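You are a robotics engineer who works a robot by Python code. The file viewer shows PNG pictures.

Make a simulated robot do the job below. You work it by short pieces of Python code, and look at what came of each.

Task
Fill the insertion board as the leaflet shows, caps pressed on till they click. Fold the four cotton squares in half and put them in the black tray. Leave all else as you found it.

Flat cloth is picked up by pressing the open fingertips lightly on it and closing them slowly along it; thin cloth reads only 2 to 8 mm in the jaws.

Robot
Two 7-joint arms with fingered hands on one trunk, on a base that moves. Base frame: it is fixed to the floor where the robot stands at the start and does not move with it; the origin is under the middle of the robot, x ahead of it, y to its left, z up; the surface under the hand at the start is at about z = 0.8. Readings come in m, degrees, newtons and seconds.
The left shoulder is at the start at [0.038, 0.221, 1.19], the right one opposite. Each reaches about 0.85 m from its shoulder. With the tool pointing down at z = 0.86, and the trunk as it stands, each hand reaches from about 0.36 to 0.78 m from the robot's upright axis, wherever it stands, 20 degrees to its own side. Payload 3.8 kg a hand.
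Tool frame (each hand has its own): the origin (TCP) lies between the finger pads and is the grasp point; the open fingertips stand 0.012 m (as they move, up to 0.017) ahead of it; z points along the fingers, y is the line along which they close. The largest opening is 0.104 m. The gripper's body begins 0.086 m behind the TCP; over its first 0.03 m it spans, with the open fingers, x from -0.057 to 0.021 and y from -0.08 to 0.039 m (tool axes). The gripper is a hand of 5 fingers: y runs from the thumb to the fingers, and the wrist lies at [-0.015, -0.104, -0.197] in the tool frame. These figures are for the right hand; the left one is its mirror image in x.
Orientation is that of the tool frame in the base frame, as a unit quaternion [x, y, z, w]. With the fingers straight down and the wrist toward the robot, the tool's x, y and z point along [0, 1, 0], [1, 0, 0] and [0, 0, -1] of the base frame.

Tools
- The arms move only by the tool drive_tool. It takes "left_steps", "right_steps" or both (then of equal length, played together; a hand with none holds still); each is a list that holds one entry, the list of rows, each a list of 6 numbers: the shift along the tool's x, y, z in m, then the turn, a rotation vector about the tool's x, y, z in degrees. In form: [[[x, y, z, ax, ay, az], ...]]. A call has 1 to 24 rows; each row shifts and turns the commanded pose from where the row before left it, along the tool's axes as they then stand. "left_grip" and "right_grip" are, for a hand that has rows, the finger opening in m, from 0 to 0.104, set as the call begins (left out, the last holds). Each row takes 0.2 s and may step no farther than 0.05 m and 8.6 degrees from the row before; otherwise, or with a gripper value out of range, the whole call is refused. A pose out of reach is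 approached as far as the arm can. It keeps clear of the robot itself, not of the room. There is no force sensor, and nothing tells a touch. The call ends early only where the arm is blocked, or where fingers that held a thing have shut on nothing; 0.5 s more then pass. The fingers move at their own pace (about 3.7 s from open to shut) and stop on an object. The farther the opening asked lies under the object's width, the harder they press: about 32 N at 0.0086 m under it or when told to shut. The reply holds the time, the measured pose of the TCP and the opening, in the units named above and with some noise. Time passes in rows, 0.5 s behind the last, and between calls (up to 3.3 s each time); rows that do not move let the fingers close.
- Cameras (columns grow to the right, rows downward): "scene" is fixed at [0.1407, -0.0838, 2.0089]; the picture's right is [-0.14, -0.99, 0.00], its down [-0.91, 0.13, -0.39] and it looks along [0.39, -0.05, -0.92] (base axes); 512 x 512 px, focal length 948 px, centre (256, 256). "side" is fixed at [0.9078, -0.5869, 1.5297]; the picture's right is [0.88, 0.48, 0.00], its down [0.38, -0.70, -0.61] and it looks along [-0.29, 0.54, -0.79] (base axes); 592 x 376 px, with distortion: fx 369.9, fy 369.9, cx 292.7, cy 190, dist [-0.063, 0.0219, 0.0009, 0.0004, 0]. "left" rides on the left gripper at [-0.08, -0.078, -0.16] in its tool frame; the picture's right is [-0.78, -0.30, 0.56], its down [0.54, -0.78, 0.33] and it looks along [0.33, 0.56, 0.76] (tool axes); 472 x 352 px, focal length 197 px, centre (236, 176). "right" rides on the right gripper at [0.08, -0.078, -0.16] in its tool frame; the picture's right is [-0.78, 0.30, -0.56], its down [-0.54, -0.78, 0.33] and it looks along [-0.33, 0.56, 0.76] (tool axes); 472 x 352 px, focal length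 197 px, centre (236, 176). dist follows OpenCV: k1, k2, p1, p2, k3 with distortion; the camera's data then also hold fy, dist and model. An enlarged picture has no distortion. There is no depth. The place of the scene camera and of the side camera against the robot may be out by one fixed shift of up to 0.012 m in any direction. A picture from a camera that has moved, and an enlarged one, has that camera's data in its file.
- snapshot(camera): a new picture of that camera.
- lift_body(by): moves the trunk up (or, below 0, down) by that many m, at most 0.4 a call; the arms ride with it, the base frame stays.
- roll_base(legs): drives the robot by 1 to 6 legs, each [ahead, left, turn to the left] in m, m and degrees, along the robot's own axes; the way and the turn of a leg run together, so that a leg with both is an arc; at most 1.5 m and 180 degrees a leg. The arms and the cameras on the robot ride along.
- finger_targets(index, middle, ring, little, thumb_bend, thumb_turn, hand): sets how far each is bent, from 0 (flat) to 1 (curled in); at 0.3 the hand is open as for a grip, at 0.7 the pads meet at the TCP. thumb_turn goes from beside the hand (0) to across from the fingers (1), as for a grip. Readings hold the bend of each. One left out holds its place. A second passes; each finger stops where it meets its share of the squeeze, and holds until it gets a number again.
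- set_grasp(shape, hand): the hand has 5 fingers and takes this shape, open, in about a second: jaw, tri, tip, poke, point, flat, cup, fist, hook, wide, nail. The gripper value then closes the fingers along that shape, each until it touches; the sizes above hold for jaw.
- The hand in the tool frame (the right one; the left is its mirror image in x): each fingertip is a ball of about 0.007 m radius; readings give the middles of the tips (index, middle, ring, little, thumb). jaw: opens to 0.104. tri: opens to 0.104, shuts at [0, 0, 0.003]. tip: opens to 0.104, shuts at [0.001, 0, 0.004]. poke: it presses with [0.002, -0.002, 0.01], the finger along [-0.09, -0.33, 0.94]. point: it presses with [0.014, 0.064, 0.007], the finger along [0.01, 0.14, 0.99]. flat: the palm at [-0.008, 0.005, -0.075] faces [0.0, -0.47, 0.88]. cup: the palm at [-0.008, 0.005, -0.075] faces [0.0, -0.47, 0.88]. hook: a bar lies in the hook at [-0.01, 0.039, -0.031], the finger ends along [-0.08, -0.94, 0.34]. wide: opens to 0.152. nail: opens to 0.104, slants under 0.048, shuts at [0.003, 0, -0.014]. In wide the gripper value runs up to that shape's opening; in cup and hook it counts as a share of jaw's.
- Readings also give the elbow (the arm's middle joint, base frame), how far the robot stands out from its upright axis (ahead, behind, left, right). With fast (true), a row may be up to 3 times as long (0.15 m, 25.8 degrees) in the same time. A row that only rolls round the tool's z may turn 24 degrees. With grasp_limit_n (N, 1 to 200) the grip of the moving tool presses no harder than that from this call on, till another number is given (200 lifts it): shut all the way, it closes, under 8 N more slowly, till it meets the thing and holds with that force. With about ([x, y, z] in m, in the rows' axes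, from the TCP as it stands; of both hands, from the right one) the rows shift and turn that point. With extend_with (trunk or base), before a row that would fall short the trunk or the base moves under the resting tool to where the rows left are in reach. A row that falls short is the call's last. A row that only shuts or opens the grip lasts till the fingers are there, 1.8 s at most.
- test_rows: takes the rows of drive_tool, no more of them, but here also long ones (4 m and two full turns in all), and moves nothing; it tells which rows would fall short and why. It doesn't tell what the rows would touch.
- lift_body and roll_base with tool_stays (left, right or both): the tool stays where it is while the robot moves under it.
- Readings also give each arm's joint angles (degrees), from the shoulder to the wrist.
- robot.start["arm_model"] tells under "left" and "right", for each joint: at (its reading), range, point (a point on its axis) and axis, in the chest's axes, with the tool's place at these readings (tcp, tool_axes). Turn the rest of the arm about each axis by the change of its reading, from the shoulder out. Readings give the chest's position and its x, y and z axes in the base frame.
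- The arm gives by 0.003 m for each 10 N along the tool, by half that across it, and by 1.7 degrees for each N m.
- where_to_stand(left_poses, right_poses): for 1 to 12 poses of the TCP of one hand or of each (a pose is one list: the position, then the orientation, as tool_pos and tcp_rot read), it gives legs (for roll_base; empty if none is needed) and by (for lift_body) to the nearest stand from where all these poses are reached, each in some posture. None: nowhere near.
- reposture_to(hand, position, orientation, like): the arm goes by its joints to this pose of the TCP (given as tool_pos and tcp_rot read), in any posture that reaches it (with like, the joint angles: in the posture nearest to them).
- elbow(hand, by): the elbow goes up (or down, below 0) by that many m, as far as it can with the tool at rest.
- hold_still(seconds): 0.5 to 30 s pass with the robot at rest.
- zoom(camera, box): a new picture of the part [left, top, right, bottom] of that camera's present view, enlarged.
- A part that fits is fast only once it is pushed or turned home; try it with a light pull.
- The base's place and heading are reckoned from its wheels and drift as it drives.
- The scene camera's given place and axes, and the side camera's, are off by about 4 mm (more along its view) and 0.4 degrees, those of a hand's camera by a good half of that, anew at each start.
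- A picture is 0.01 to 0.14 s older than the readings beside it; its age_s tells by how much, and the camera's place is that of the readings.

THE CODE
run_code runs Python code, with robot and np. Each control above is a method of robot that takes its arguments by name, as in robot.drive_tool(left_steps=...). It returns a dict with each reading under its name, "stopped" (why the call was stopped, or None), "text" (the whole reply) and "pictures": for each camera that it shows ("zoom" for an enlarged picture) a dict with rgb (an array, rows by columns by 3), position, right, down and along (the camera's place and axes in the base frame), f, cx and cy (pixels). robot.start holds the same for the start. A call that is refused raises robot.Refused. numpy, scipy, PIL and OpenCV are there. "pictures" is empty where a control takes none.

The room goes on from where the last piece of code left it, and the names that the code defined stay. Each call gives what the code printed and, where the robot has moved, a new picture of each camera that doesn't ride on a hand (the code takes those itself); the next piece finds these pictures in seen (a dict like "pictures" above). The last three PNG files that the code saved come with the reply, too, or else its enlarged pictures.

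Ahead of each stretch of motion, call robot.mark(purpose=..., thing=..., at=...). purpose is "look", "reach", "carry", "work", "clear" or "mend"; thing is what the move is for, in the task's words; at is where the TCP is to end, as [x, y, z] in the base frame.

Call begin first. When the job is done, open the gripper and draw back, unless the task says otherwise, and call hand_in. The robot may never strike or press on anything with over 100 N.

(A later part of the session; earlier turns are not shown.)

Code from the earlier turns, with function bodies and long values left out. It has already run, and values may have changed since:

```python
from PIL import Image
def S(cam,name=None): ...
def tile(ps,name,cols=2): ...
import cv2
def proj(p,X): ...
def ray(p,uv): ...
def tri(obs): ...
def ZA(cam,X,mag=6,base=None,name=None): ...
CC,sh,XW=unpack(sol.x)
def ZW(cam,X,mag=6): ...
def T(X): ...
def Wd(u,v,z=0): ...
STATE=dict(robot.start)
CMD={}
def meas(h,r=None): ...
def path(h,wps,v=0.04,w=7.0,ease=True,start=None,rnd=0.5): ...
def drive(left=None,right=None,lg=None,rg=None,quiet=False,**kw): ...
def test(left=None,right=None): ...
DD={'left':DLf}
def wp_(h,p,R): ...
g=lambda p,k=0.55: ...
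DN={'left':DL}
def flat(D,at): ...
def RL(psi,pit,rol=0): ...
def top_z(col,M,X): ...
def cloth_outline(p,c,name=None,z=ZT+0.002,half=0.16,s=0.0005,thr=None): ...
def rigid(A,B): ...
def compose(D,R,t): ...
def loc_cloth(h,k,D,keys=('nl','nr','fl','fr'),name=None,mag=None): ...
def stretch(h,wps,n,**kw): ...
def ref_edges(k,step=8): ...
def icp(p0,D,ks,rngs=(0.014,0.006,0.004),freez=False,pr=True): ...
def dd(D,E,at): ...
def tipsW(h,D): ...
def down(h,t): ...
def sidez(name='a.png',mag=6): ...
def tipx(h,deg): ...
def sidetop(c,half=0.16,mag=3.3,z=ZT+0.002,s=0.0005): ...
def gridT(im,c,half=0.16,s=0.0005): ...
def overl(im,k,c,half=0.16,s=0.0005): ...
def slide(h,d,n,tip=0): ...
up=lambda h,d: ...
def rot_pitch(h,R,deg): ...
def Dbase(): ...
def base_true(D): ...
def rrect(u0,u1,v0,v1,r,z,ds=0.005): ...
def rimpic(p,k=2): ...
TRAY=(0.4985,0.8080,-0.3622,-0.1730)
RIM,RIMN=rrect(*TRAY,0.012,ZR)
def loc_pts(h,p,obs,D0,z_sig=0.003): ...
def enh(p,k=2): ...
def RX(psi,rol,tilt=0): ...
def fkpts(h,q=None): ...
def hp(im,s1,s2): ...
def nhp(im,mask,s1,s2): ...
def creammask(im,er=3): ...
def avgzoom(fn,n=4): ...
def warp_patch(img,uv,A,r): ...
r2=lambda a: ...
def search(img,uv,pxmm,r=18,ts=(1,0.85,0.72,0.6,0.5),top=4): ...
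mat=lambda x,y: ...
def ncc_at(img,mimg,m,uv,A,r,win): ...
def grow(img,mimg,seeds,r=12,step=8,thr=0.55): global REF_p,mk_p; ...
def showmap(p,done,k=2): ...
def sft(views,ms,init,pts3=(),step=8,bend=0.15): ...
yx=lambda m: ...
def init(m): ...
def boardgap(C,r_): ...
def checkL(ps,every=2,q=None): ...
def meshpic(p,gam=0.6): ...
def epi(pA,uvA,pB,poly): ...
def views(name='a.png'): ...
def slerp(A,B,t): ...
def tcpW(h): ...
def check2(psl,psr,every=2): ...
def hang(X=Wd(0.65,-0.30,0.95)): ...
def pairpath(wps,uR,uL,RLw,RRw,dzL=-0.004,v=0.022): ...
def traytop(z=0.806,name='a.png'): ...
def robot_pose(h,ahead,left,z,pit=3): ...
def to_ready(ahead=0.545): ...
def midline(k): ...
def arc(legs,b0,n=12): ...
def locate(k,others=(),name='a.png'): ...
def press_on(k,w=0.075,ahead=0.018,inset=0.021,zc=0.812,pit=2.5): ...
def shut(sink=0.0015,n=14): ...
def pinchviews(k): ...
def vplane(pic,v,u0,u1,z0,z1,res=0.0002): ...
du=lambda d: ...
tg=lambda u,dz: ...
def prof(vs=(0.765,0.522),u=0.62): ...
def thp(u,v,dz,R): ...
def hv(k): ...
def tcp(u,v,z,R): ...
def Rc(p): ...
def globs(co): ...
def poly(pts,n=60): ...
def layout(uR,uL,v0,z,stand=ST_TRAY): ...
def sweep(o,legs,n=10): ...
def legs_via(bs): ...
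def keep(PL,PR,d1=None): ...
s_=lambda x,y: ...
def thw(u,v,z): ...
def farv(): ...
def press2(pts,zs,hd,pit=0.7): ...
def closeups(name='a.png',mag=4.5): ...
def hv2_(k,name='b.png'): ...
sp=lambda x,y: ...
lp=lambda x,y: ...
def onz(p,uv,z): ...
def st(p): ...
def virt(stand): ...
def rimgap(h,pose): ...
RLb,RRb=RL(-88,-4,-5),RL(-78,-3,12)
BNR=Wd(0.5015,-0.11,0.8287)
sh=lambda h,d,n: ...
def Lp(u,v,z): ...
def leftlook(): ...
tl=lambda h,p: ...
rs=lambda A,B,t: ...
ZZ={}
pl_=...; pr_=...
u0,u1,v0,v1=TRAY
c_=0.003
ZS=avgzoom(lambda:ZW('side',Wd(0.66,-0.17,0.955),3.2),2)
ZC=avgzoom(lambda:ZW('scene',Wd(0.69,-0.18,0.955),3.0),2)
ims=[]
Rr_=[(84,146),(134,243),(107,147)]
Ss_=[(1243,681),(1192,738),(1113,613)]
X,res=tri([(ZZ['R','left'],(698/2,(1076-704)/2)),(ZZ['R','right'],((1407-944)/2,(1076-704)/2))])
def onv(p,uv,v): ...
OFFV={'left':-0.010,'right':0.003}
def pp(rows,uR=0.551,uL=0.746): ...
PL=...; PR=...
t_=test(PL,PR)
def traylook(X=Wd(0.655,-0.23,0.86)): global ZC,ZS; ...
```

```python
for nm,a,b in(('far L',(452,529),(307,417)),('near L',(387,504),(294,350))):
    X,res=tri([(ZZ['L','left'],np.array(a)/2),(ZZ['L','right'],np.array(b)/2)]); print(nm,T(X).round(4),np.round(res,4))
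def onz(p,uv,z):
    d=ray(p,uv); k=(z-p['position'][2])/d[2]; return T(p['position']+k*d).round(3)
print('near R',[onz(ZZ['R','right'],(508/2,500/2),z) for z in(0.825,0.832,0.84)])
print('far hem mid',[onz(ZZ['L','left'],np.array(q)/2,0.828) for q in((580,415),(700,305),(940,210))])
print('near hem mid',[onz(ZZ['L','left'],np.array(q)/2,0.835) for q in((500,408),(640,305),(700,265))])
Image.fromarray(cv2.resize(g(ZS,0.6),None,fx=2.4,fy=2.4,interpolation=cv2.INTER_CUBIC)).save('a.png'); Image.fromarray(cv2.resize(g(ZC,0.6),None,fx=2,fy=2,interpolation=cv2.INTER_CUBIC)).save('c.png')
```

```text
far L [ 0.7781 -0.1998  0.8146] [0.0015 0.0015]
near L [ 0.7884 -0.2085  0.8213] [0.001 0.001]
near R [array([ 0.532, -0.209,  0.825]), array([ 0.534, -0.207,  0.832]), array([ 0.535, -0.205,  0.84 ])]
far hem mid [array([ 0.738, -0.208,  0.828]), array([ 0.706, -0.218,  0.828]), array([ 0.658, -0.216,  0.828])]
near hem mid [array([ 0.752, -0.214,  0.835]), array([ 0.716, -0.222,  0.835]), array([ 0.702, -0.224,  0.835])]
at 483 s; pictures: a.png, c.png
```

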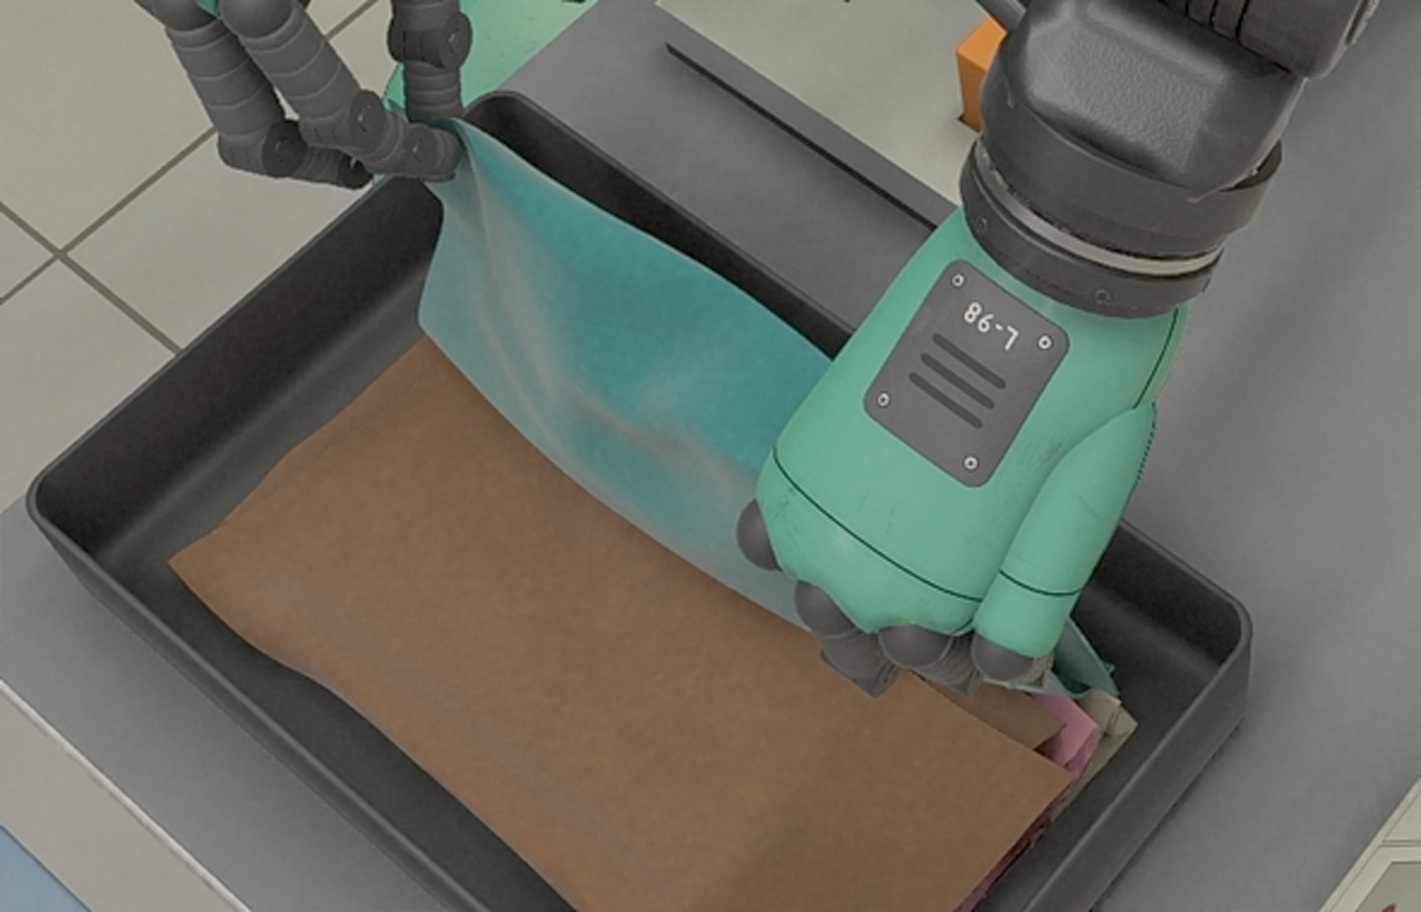

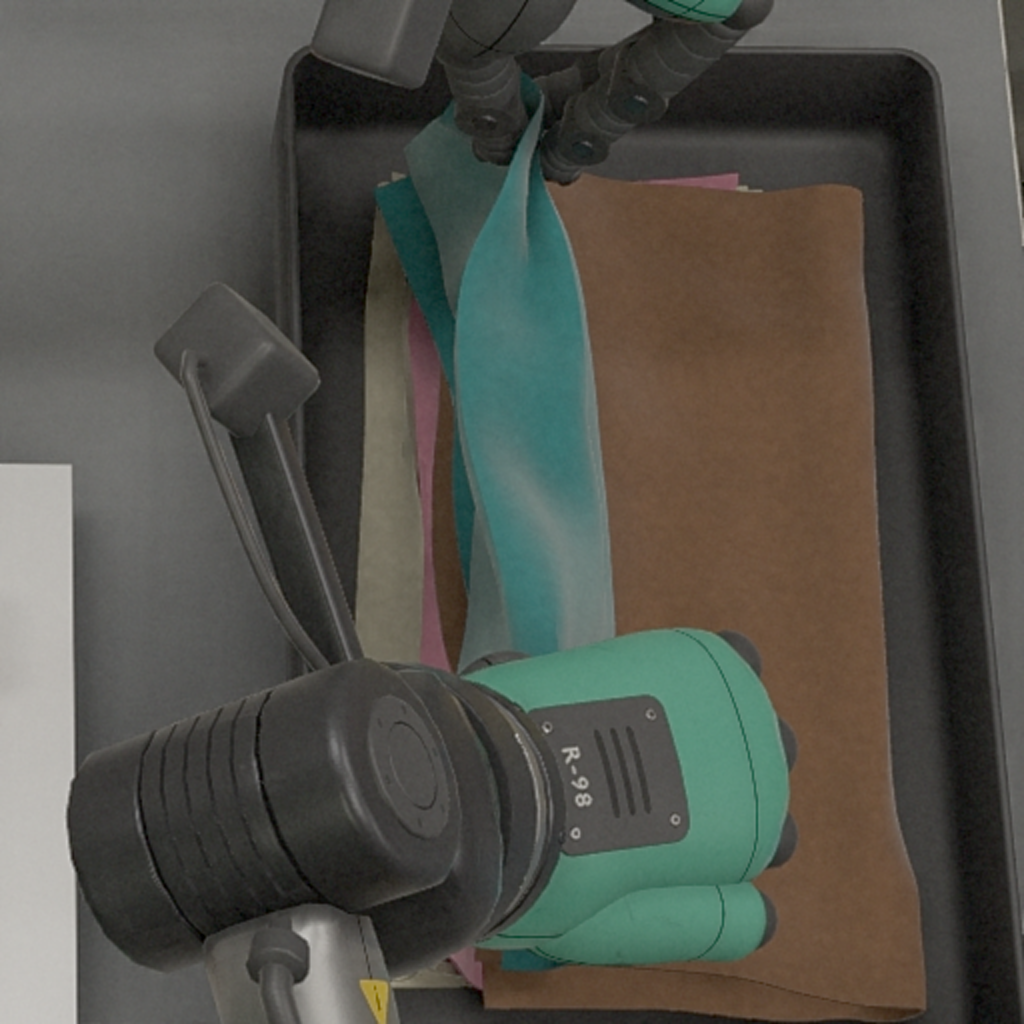

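```python
PL,PR=pp([(-0.238,0.906,-0.238,0.922),(-0.249,0.896,-0.253,0.911),(-0.260,0.885,-0.267,0.898),(-0.270,0.873,-0.279,0.884),(-0.279,0.861,-0.289,0.869),(-0.286,0.850,-0.296,0.854),(-0.290,0.842,-0.299,0.845),(-0.291,0.839,-0.300,0.842)])
check2(PL,PR,4); t_=test(PL,PR); print([ (rimgap('left',a),rimgap('right',b)) for a,b in zip(PL,PR)])
def traylook(X=Wd(0.655,-0.27,0.83),v=-0.27):
    global ZS,ZC
    ZS=avgzoom(lambda:ZW('side',X,3.0),2); ZC=avgzoom(lambda:ZW('scene',X,2.1),2)
    Image.fromarray(np.hstack([cv2.resize(g(ZS,0.6),(1184,752),interpolation=cv2.INTER_CUBIC),cv2.resize(g(ZC,0.6),(752,752),interpolation=cv2.INTER_CUBIC)])).save('a.png')
    ims=[]
    for e_,X in(('L',Wd(0.745,v,0.835)),('R',Wd(0.565,v,0.835))):
        for h in('left','right'):
            p=S(h); z=avgzoom(lambda:ZA(h,DN[h].rep(X),2.3,p),2); ZZ[e_,h]=dict(DN[h].pic(z),rgb=z['rgb']); ims.append(cv2.resize(g(z,0.55),None,fx=2,fy=2,interpolation=cv2.INTER_CUBIC))
    tile(ims,'b.png',2)
if 'every row is in reach' in t_ and min(min(rimgap('left',a),rimgap('right',b)) for a,b in zip(PL,PR))>0.008:
    robot.mark(purpose='carry',thing='teal cotton square',at=[float(x) for x in PR[-1][0]])
    drive(left=PL,right=PR); traylook()
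```

```text
0 l [ 0.746 -0.248  0.907] e0.000 m46 q2 39 brd 0.14 r [ 0.551 -0.235  0.924] e0.000 m31 q2 8 brd 0.12  gap 0.062 dist 0.196
4 l [ 0.746 -0.289  0.862] e0.000 m44 q2 28 brd 0.15 r [ 0.551 -0.286  0.871] e0.000 m30 q2 7 brd 0.14  gap 0.058 dist 0.196
7 l [ 0.746 -0.301  0.84 ] e0.000 m33 q2 23 brd 0.15 r [ 0.551 -0.297  0.844] e0.000 m29 q2 6 brd 0.14  gap 0.058 dist 0.196
every row is in reach
left fingertips at the last pose, as now bent (base frame): [[0.673, -0.408, 0.839], [0.691, -0.41, 0.837], [0.711, -0.417, 0.904], [0.724, -0.417, 0.908], [0.682, -0.397, 0.839]]
right fingertips at the last pose, as now bent (base frame): [[0.492, -0.388, 0.839], [0.474, -0.389, 0.836], [0.443, -0.378, 0.898], [0.431, -0.376, 0.901], [0.482, -0.377, 0.839]]
[(0.079, 0.09), (0.069, 0.079), (0.058, 0.066), (0.046, 0.052), (0.033, 0.038), (0.02, 0.023), (0.011, 0.015), (0.008, 0.012)]
at 483 s; pictures: scene, side
```

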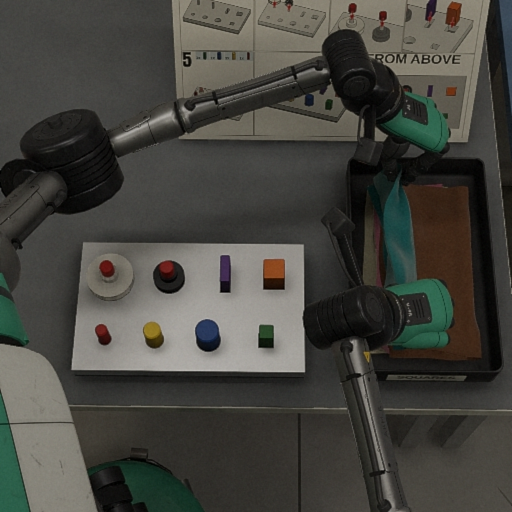

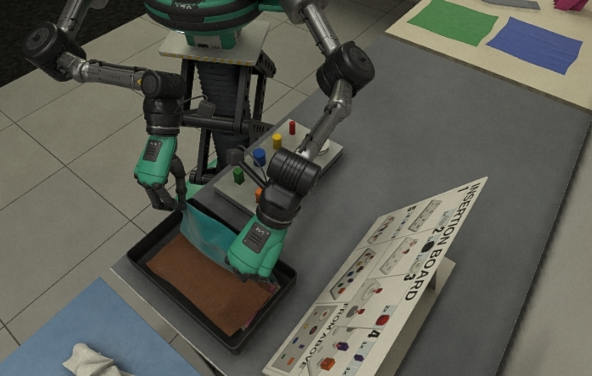

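```python
PL,PR=pp([(-0.238,0.906,-0.238,0.922),(-0.249,0.896,-0.253,0.911),(-0.260,0.885,-0.267,0.898),(-0.270,0.873,-0.279,0.884),(-0.279,0.861,-0.289,0.869),(-0.286,0.850,-0.295,0.855),(-0.289,0.844,-0.298,0.847)])
print(rimgap('left',PL[-1]),rimgap('right',PR[-1]))
robot.mark(purpose='carry',thing='teal cotton square',at=[float(x) for x in PR[-1][0]])
drive(left=PL,right=PR); traylook()
```

```text
0.013 0.017
left pos [ 0.6811 -0.4101  0.8446] T [ 0.737  -0.2983  0.8446] yaw -98.0 z [-0.073  0.081 -0.994] cmd-meas mm [ 0.6 -0.9 -0.4] deg [0.1 0.1 0. ] open 0.0 q [66.3, 24.3, -41.4, 38.7, 64.2, -59.9, -24.4]
right pos [ 0.4823 -0.3771  0.8448] T [ 0.5354 -0.2969  0.8448] yaw -87.4 z [ 0.214  0.013 -0.977] cmd-meas mm [ 0.2 -0.6 -0.7] deg [ 0.2  0.1 -0. ] open 0.0063 q [70.4, 6.8, -81.4, 69.9, 29.4, -68.8, 88.1]
t 485.2 base [0.2348, 0.1748, -73.2] chest [0.236, 0.1742, 1.1931] [0.0279, -0.0936, 0.9952] [-0.265, 0.191]
at 485 s; pictures: scene, side, a.png, b.png
```

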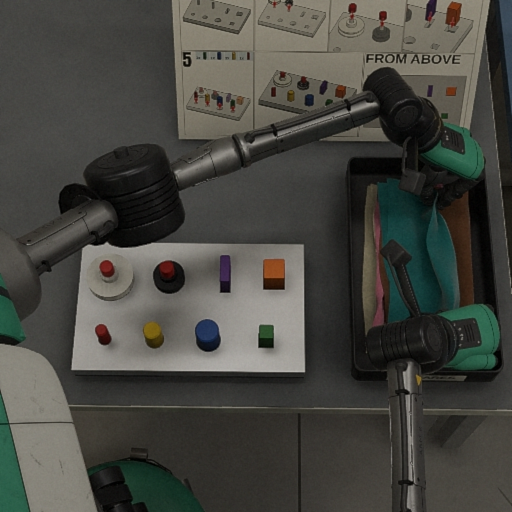

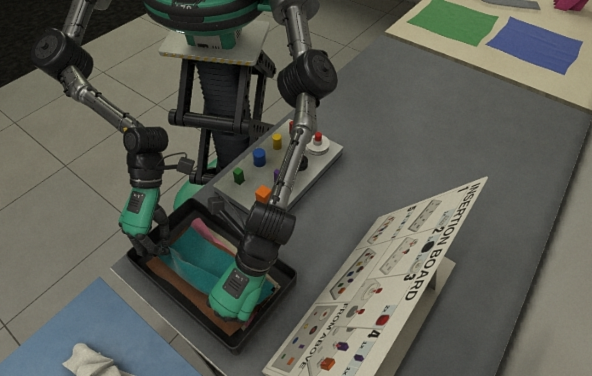

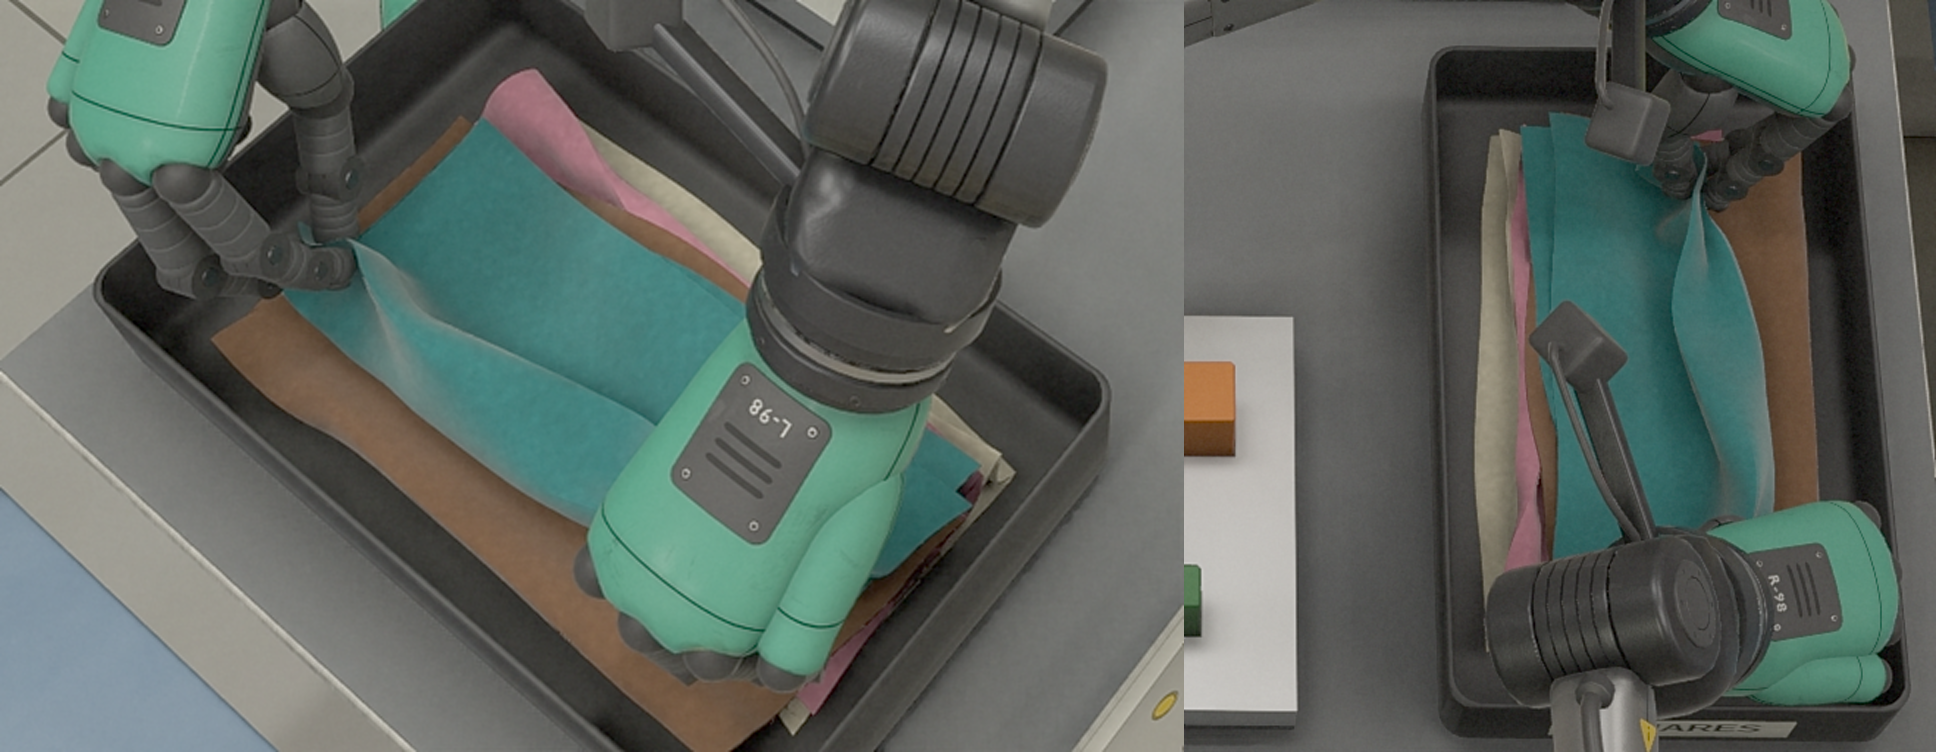

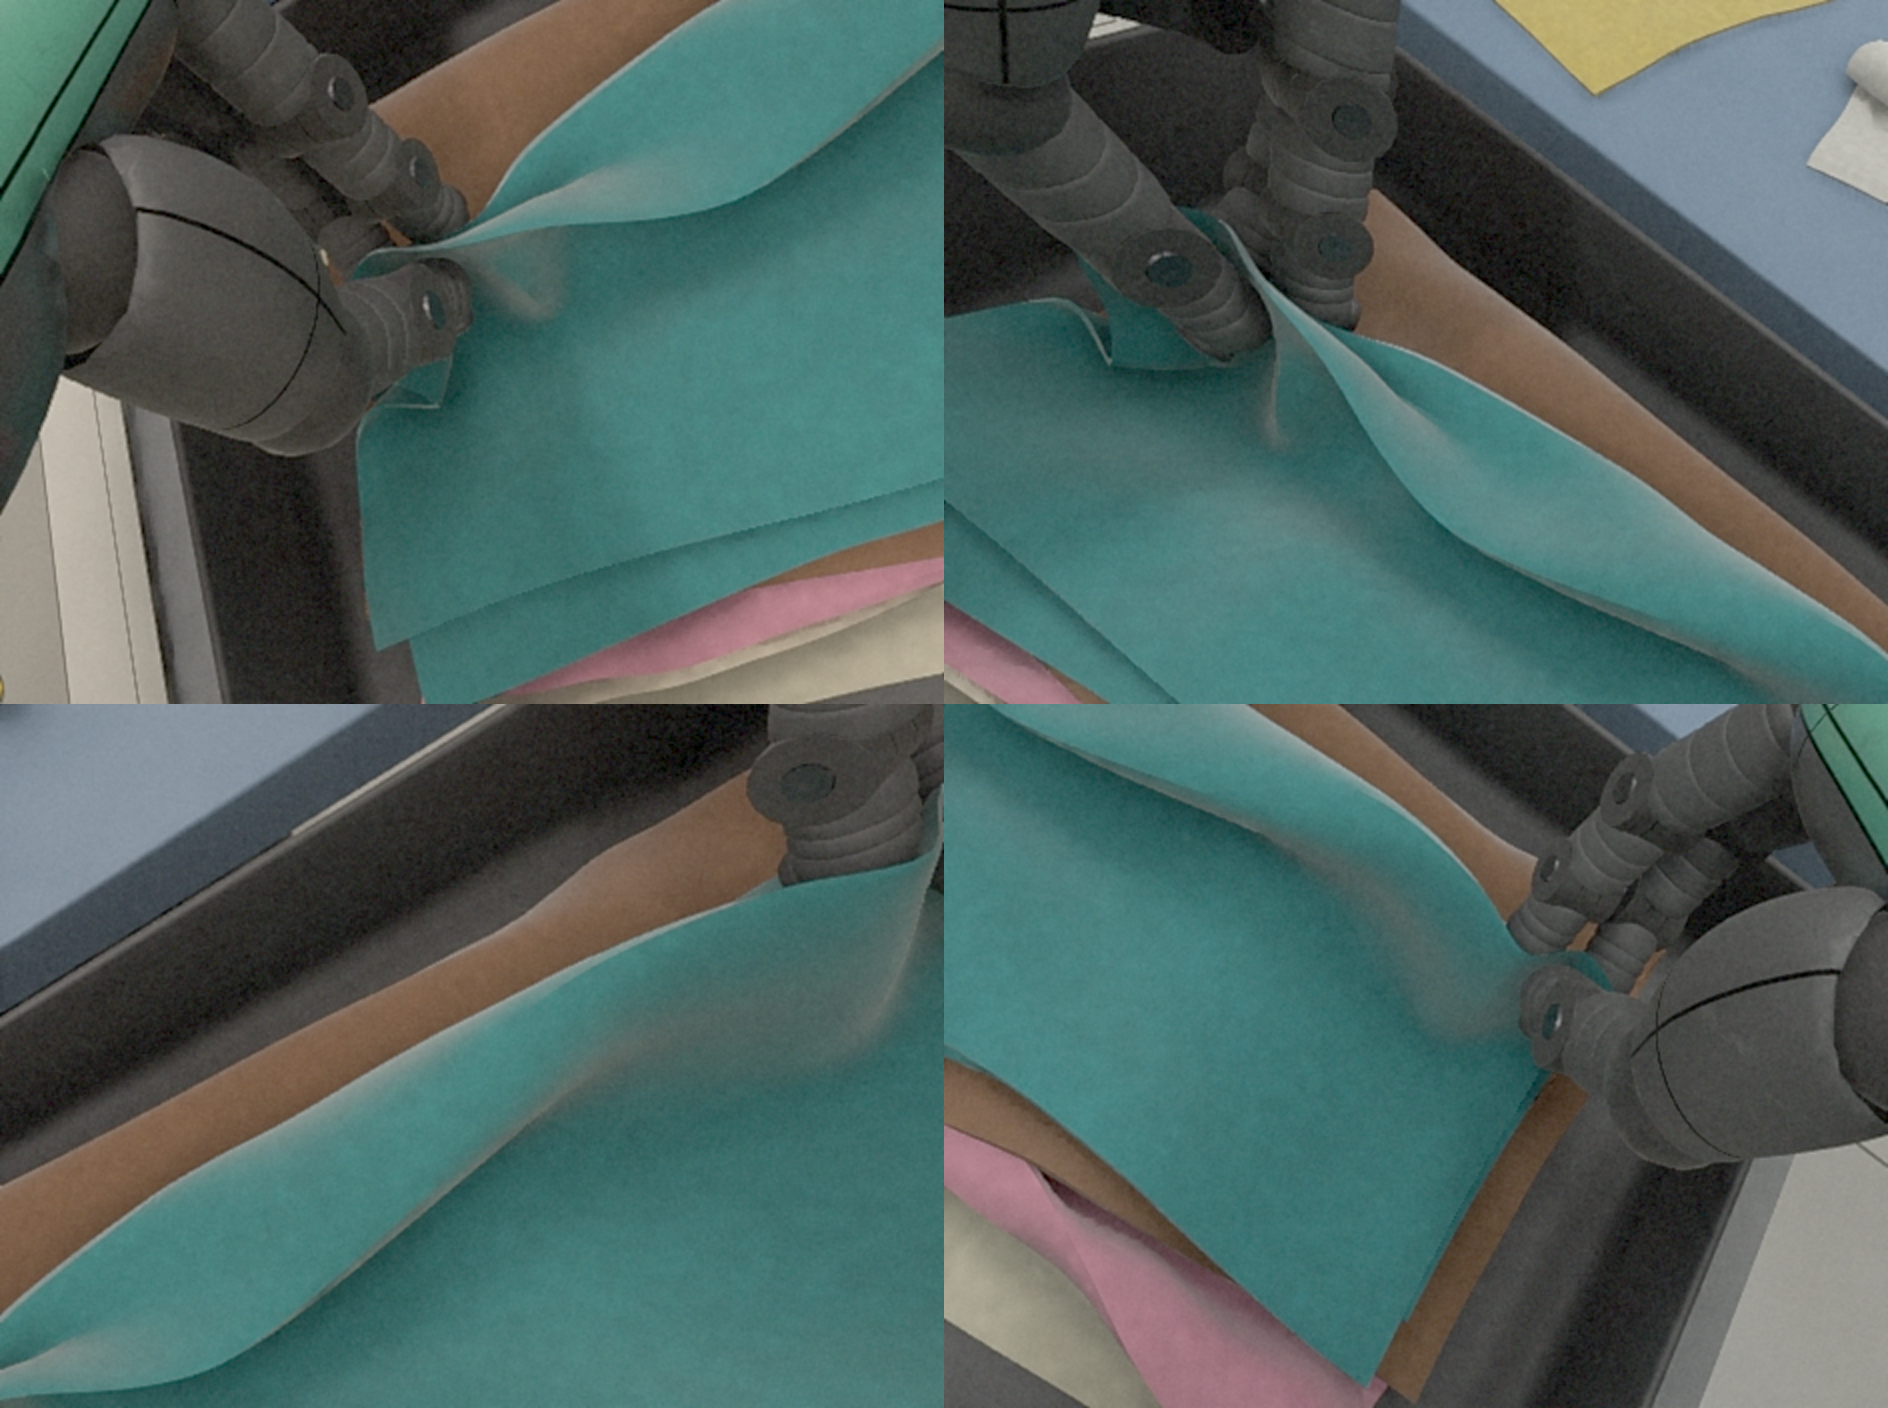

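```python
def fingap(h,pose):
    E=DD[h]; p=E.W(pose[0]); R=E.R@pose[1]; o=1
    for x in(-0.009,0.009):
        for y,z_,r_ in((0.019,0.004,0.008),(0.036,-0.010,0.009),(0.047,-0.023,0.009),(0.058,-0.036,0.011)):
            o=min(o,np.linalg.norm(RIM-(p+R@np.array([x,y,z_])),axis=1).min()-r_)
    return round(o,3)
uL_=T(DD['left'].W(CMD['left'][0]))[0]; uR_=T(DD['right'].W(CMD['right'][0]))[0]
Ls=[(-0.299,0.8465),(-0.299,0.848),(-0.303,0.851),(-0.311,0.855),(-0.319,0.860),(-0.327,0.867),(-0.332,0.879),(-0.333,0.897),(-0.329,0.915),(-0.325,0.925)]
Rs_=[(-0.295,0.849),(-0.295,0.849),(-0.298,0.849),(-0.306,0.851),(-0.315,0.855),(-0.323,0.862),(-0.328,0.875),(-0.329,0.895),(-0.325,0.915),(-0.321,0.925)]
PL=[wp_('left',Wd(uL_,v,z_),RLb) for v,z_ in Ls]; PR=[wp_('right',Wd(uR_,v,z_),RRb) for v,z_ in Rs_]
G=[(fingap('left',a),fingap('right',b),rimgap('left',a),rimgap('right',b)) for a,b in zip(PL,PR)]; print(np.array(G)); t_=test(PL,PR); check2(PL,PR,3)
if 'every row is in reach' in t_ and np.min(G)>=0.006:
    robot.mark(purpose='clear',thing='teal cotton square',at=[float(x) for x in PR[-1][0]])
    drive(left=PL,right=PR,lg=0.024,rg=0.024); traylook()
```

```text
[[0.014 0.019 0.014 0.017]
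 [0.015 0.019 0.016 0.017]
 [0.015 0.017 0.018 0.017]
 [0.011 0.012 0.023 0.018]
 [0.011 0.008 0.03  0.021]
 [0.013 0.013 0.037 0.028]
 [0.019 0.017 0.049 0.041]
 [0.036 0.035 0.067 0.061]
 [0.054 0.055 0.085 0.081]
 [0.065 0.066 0.094 0.091]]
every row is in reach
left fingertips at the last pose, as now bent (base frame): [[0.669, -0.432, 0.923], [0.687, -0.433, 0.922], [0.707, -0.441, 0.988], [0.72, -0.441, 0.992], [0.678, -0.42, 0.924]]
right fingertips at the last pose, as now bent (base frame): [[0.488, -0.412, 0.92], [0.47, -0.412, 0.917], [0.438, -0.401, 0.979], [0.427, -0.4, 0.982], [0.478, -0.4, 0.92]]
0 l [ 0.746 -0.299  0.846] e0.000 m36 q2 24 brd 0.15 r [ 0.551 -0.295  0.849] e0.000 m30 q2 7 brd 0.14  gap 0.058 dist 0.196
3 l [ 0.746 -0.311  0.855] e0.000 m29 q2 21 brd 0.17 r [ 0.551 -0.306  0.851] e0.000 m29 q2 6 brd 0.15  gap 0.058 dist 0.196
6 l [ 0.746 -0.332  0.879] e0.002 m9 q2 12 brd 0.20 r [ 0.551 -0.328  0.875] e0.000 m30 q2 7 brd 0.18  gap 0.058 dist 0.196
9 l [ 0.746 -0.325  0.925] e0.007 m2 q2 10 brd 0.21 r [ 0.551 -0.321  0.925] e0.000 m31 q2 8 brd 0.19  gap 0.058 dist 0.196
left pos [ 0.6761 -0.4365  0.924 ] T [ 0.7362 -0.3252  0.924 ] yaw -97.9 z [-0.073  0.081 -0.994] cmd-meas mm [ 1.2 -0.1 -0.3] deg [ 0.1  0.1 -0.1] open 0.0234 q [77.4, 20.9, -44.5, 32.0, 65.3, -65.2, -23.5]
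right pos [ 0.4782 -0.4025  0.9207] T [ 0.5354 -0.3226  0.9207] yaw -87.6 z [ 0.215  0.012 -0.977] cmd-meas mm [-0.1 -0.8 -0.6] deg [0.2 0.1 0.1] open 0.0249 q [76.7, 7.8, -76.6, 70.6, 35.3, -73.7, 82.2]
t 487.9 base [0.2348, 0.1748, -73.2] chest [0.2359, 0.1744, 1.1934] [0.0277, -0.0932, 0.9953] [-0.265, 0.191]
at 488 s; pictures: scene, side, a.png, b.png
```

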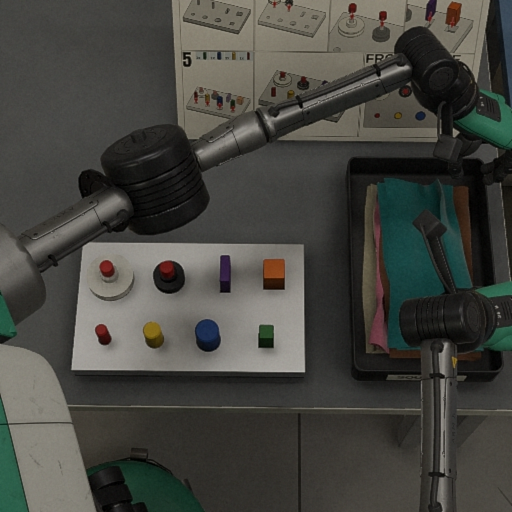

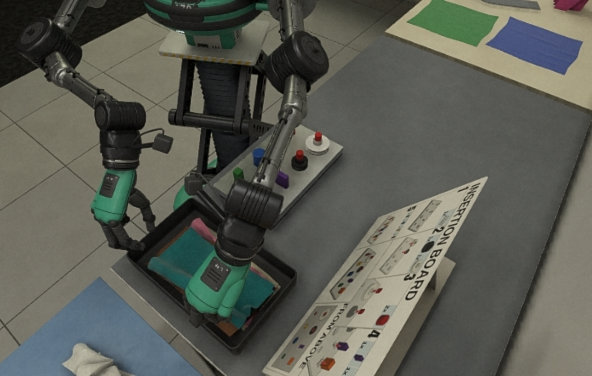

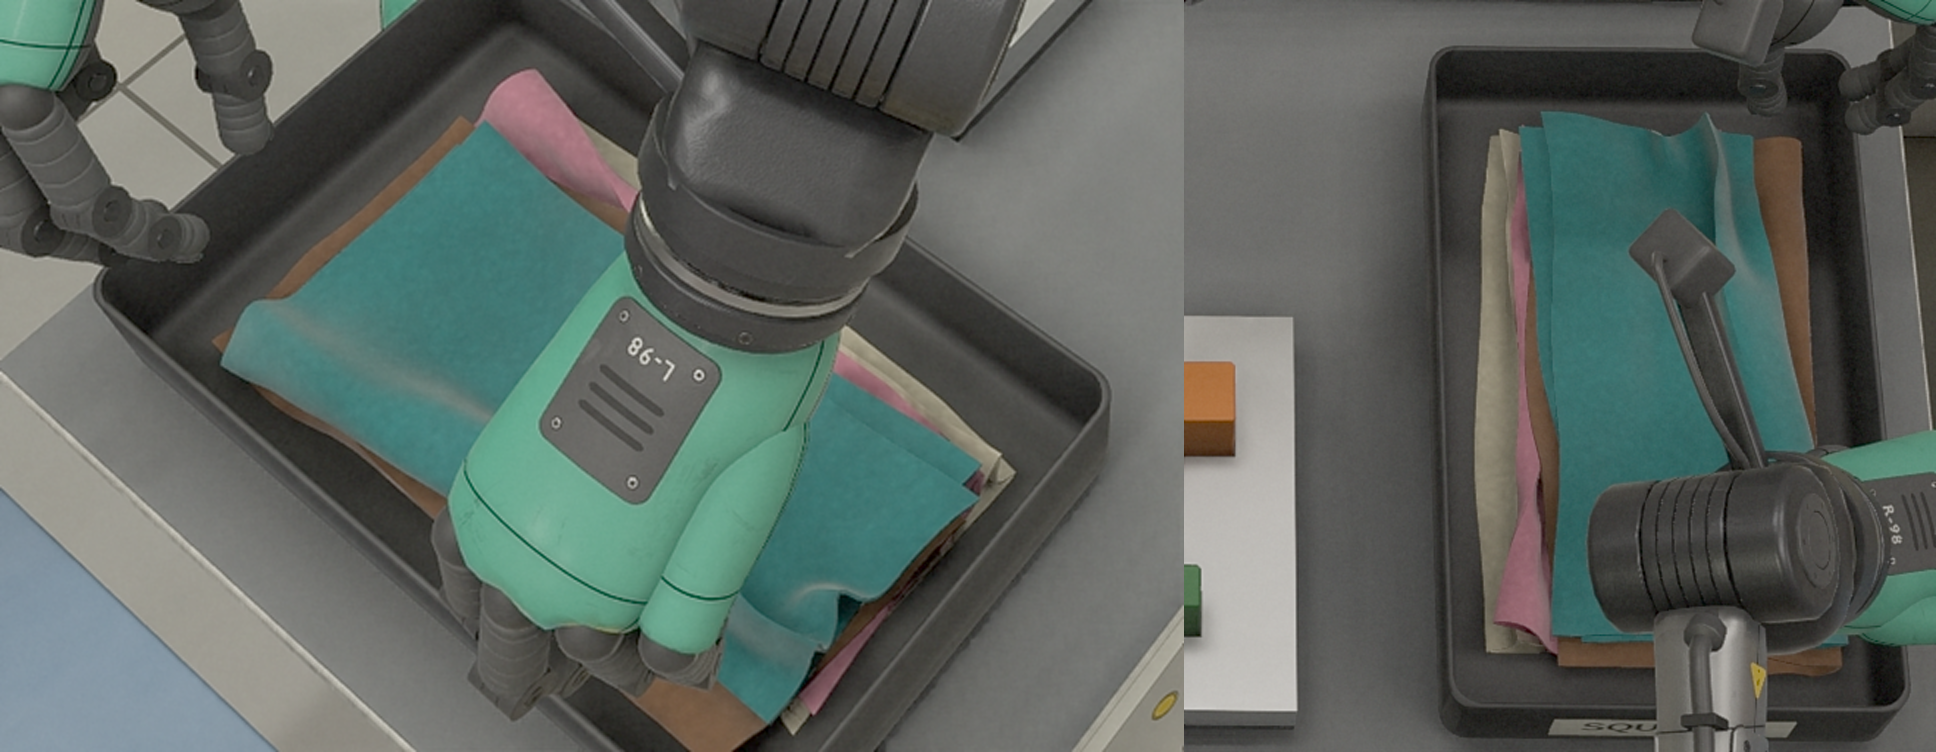

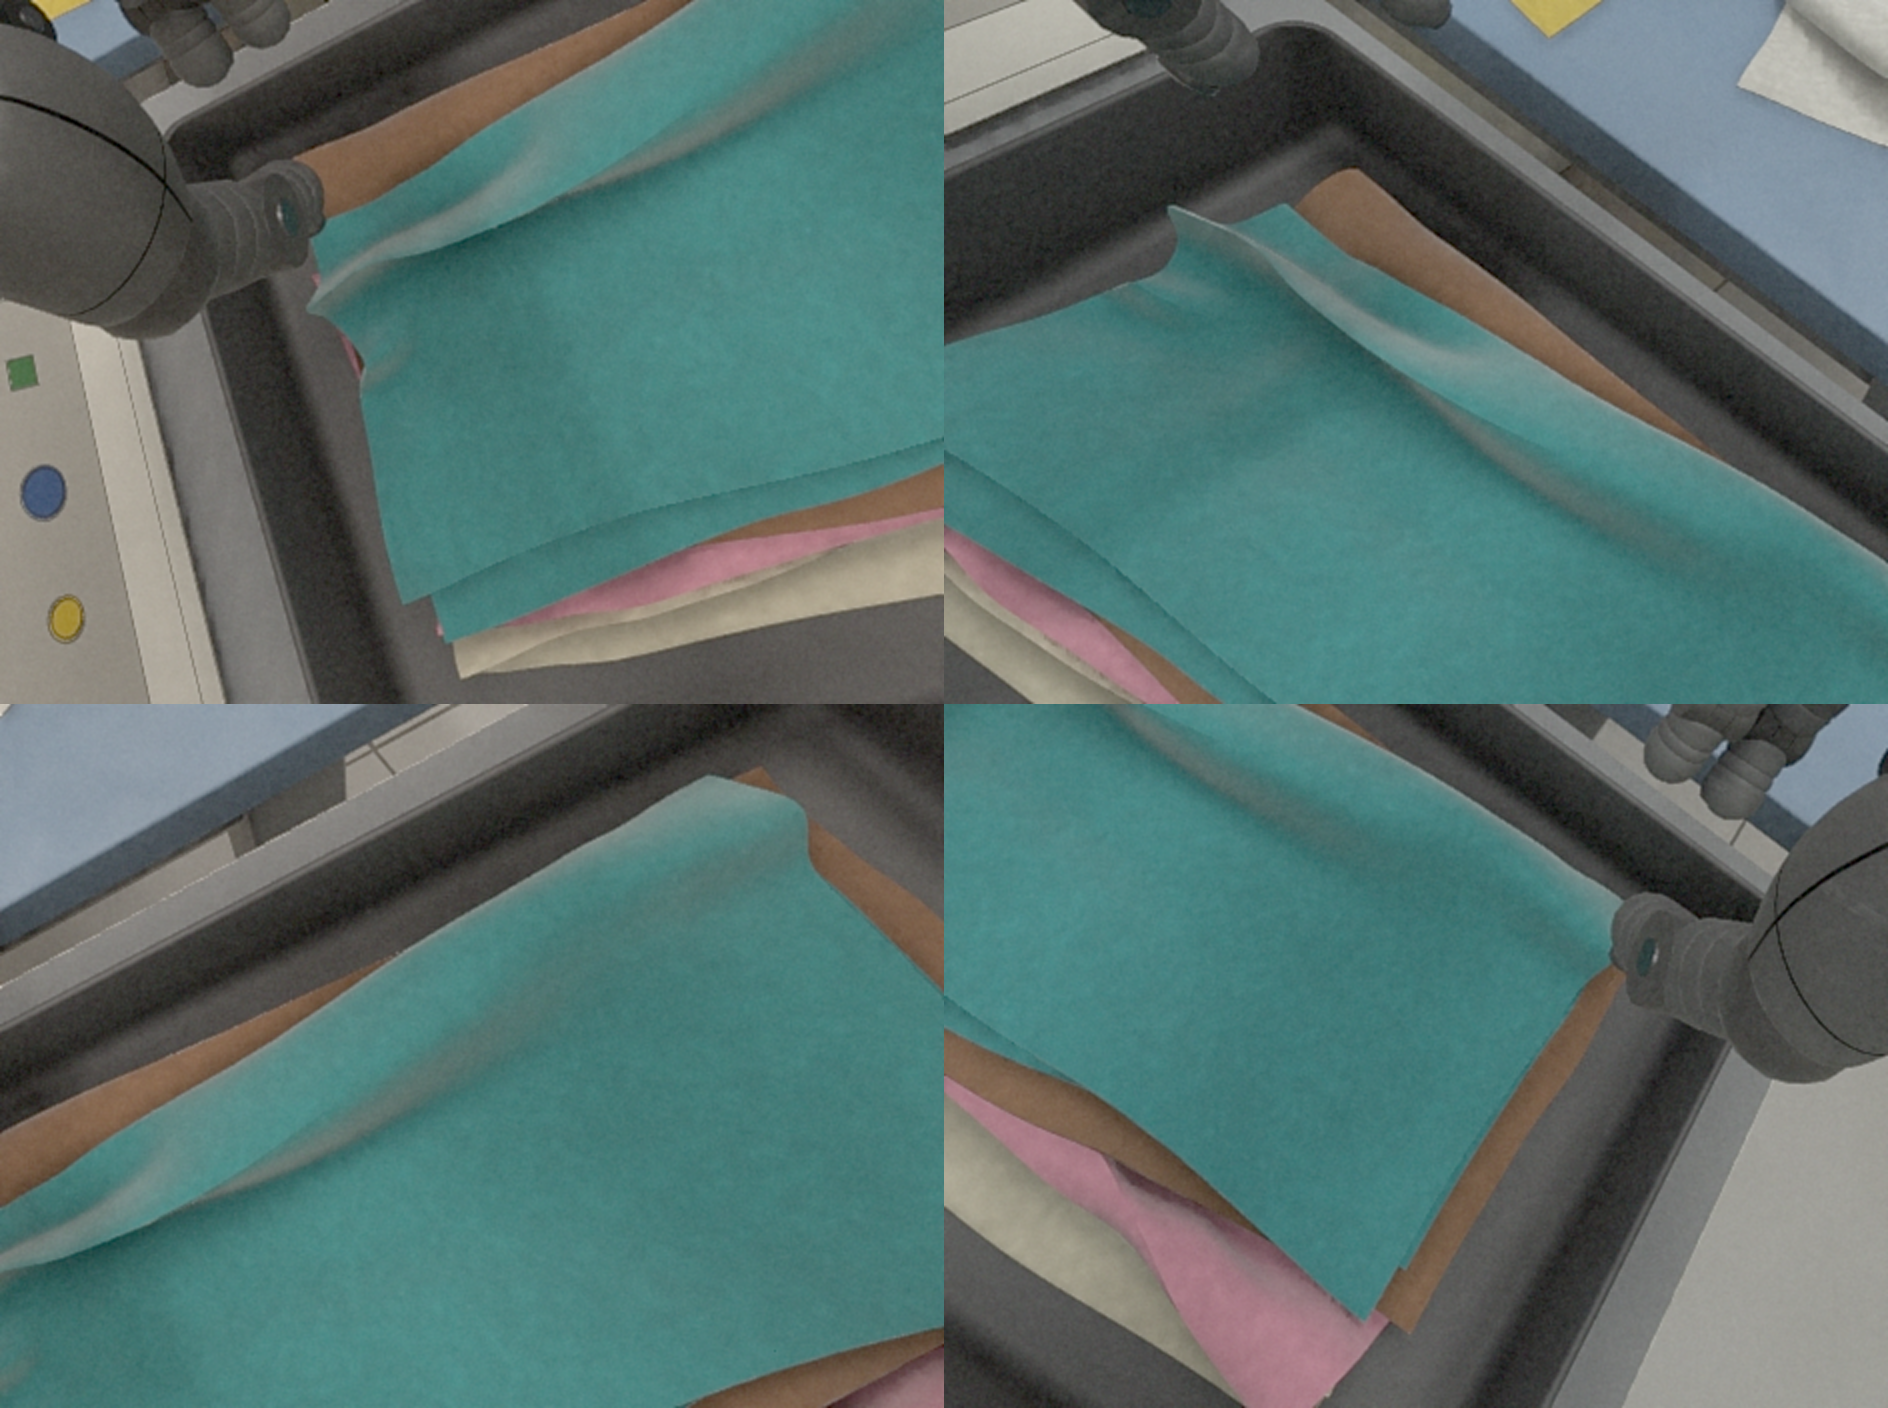

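```python
for nm,a,b,c in(('pleat tip',(310,308),(226,207),(1707-1184,114)),('fold far',None,(343,204),(1753-1184,135)),('top corner far',(403,603),None,(1541-1184,112)),('bottom corner far',(447,642),None,(1520-1184,127))):
    obs=[(ZC,np.array(c)*512/752)]
    if a: obs.append((ZZ['L','left'],np.array(a)/2))
    if b: obs.append((ZZ['L','right'],np.array(b)/2))
    X,res=tri(obs); print(nm,T(X).round(4),np.round(res,4))
for nm,b,c in(('top corner near',(1367-944,1318-704),(1553-1184,635)),('bottom corner near',(1408-944,1270-704),(1582-1184,643))):
    X,res=tri([(ZC,np.array(c)*512/752),(ZZ['R','right'],np.array(b)/2)]); print(nm,T(X).round(4),np.round(res,4))
X,res=tri([(ZS,np.array((221,364))/2),(ZZ['R','left'],np.array((709,774-704))/2)]); print('fold near',T(X).round(4),np.round(res,4))
X,res=tri([(ZS,np.array((255,300))/2),(ZZ['R','left'],np.array((800,802-704))/2)]); print('loop top near',T(X).round(4),np.round(res,4))
```

```text
pleat tip [ 0.7872 -0.2985  0.8268] [0.0015 0.0019 0.0004]
fold far [ 0.7887 -0.326   0.8018] [0.0005 0.0005]
top corner far [ 0.7872 -0.2232  0.8292] [0.002 0.002]
bottom corner far [ 0.7791 -0.2133  0.8296] [0.002 0.002]
top corner near [ 0.5374 -0.2196  0.8249] [0. 0.]
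bottom corner near [ 0.5348 -0.2319  0.8226] [0.0001 0.0001]
fold near [ 0.5382 -0.346   0.8137] [0.0006 0.0006]
loop top near [ 0.5389 -0.325   0.8316] [0.0001 0.0001]
at 488 s; pictures: none, as the robot has not moved
```

```python
E={'left':robot_pose('left',0.44,0.20,1.03,pit=8),'right':robot_pose('right',0.44,-0.20,1.03,pit=8)}
W1={}
for h in E:
    p0,R0=CMD[h]; p1,R1=E[h]; pm=p0+(p1-p0)*0.3; pm[2]=p0[2]+(p1[2]-p0[2])*0.6; W1[h]=[(pm,rs(R0,R1,0.3)),E[h]]
n=max(len(path(h,W1[h],v=0.035,w=6)) for h in E)
PL,PR=stretch('left',W1['left'],n),stretch('right',W1['right'],n); print(n); check2(PL,PR,2); t_=test(PL,PR)
if 'every row is in reach' in t_:
    robot.mark(purpose='clear',thing='teal cotton square',at=[float(x) for x in PR[-1][0]])
    drive(left=PL,right=PR,lg=0.104,rg=0.104,grasp_limit_n=200)
    traytop(0.82,'a.png')
    tile([g(avgzoom(lambda:ZW('side',Wd(0.59,0.04,0.83),3.2),2),0.7),g(avgzoom(lambda:ZW('side',Wd(0.655,-0.268,0.82),2.6),2),0.6)],'b.png',2)
    Image.fromarray(cv2.resize(g(avgzoom(lambda:ZW('scene',Wd(0.92,-0.22,0.87),2.6),2),0.7),None,fx=1.6,fy=1.6)).save('c.png')
```

```text
11
0 l [ 0.738 -0.313  0.936] e0.000 m44 q2 27 brd 0.18 r [ 0.533 -0.319  0.936] e0.000 m35 q2 12 brd 0.19  gap 0.063 dist 0.205
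2 l [ 0.709 -0.274  0.971] e0.000 m44 q2 39 brd 0.16 r [ 0.476 -0.31   0.971] e0.000 m34 q2 24 brd 0.21  gap 0.084 dist 0.236
4 l [ 0.677 -0.23   0.995] e0.000 m42 q2 48 brd 0.16 r [ 0.412 -0.301  0.994] e0.000 m31 q2 36 brd 0.25  gap 0.111 dist 0.274
6 l [ 0.642 -0.183  1.008] e0.000 m30 q2 57 brd 0.17 r [ 0.345 -0.292  1.007] e0.000 m22 q2 49 brd 0.28  gap 0.143 dist 0.316
8 l [ 0.608 -0.135  1.021] e0.000 m14 q2 65 brd 0.17 r [ 0.279 -0.283  1.019] e0.000 m11 q2 64 brd 0.33  gap 0.177 dist 0.360
10 l [ 0.583 -0.101  1.03 ] e0.000 m4 q2 70 brd 0.18 r [ 0.231 -0.276  1.028] e0.000 m4 q2 77 brd 0.37  gap 0.202 dist 0.393
every row is in reach
left fingertips at the last pose, as now bent (base frame): [[0.55, -0.209, 1.028], [0.567, -0.204, 1.027], [0.576, -0.166, 1.081], [0.586, -0.161, 1.087], [0.547, -0.17, 1.023]]
right fingertips at the last pose, as now bent (base frame): [[0.184, -0.32, 1.023], [0.168, -0.324, 1.023], [0.139, -0.298, 1.077], [0.128, -0.299, 1.082], [0.165, -0.285, 1.018]]
left pos [ 0.5525 -0.1873  1.0289] T [ 0.575  -0.0984  1.0289] yaw -72.6 z [-0.027 -0.153 -0.988] cmd-meas mm [ 0.9 -1.3 -0.4] deg [ 0.  -0.1  0. ] open 0.096 q [43.4, 69.7, -32.0, 140.6, 48.0, -81.0, 60.7]
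right pos [ 0.1705 -0.3029  1.0235] T [ 0.2159 -0.2724  1.0235] yaw -73.8 z [ 0.098 -0.119 -0.988] cmd-meas mm [ 0.  -1.3 -0.7] deg [ 0.2 -0.   0.1] open 0.0987 q [74.0, 77.1, -65.2, 140.3, 50.5, -72.8, 67.5]
t 490.5 base [0.2348, 0.1748, -73.2] chest [0.2361, 0.1748, 1.1945] [0.0276, -0.0925, 0.9953] [-0.265, 0.191]
at 493 s; pictures: scene, side, a.png, b.png, c.png
```

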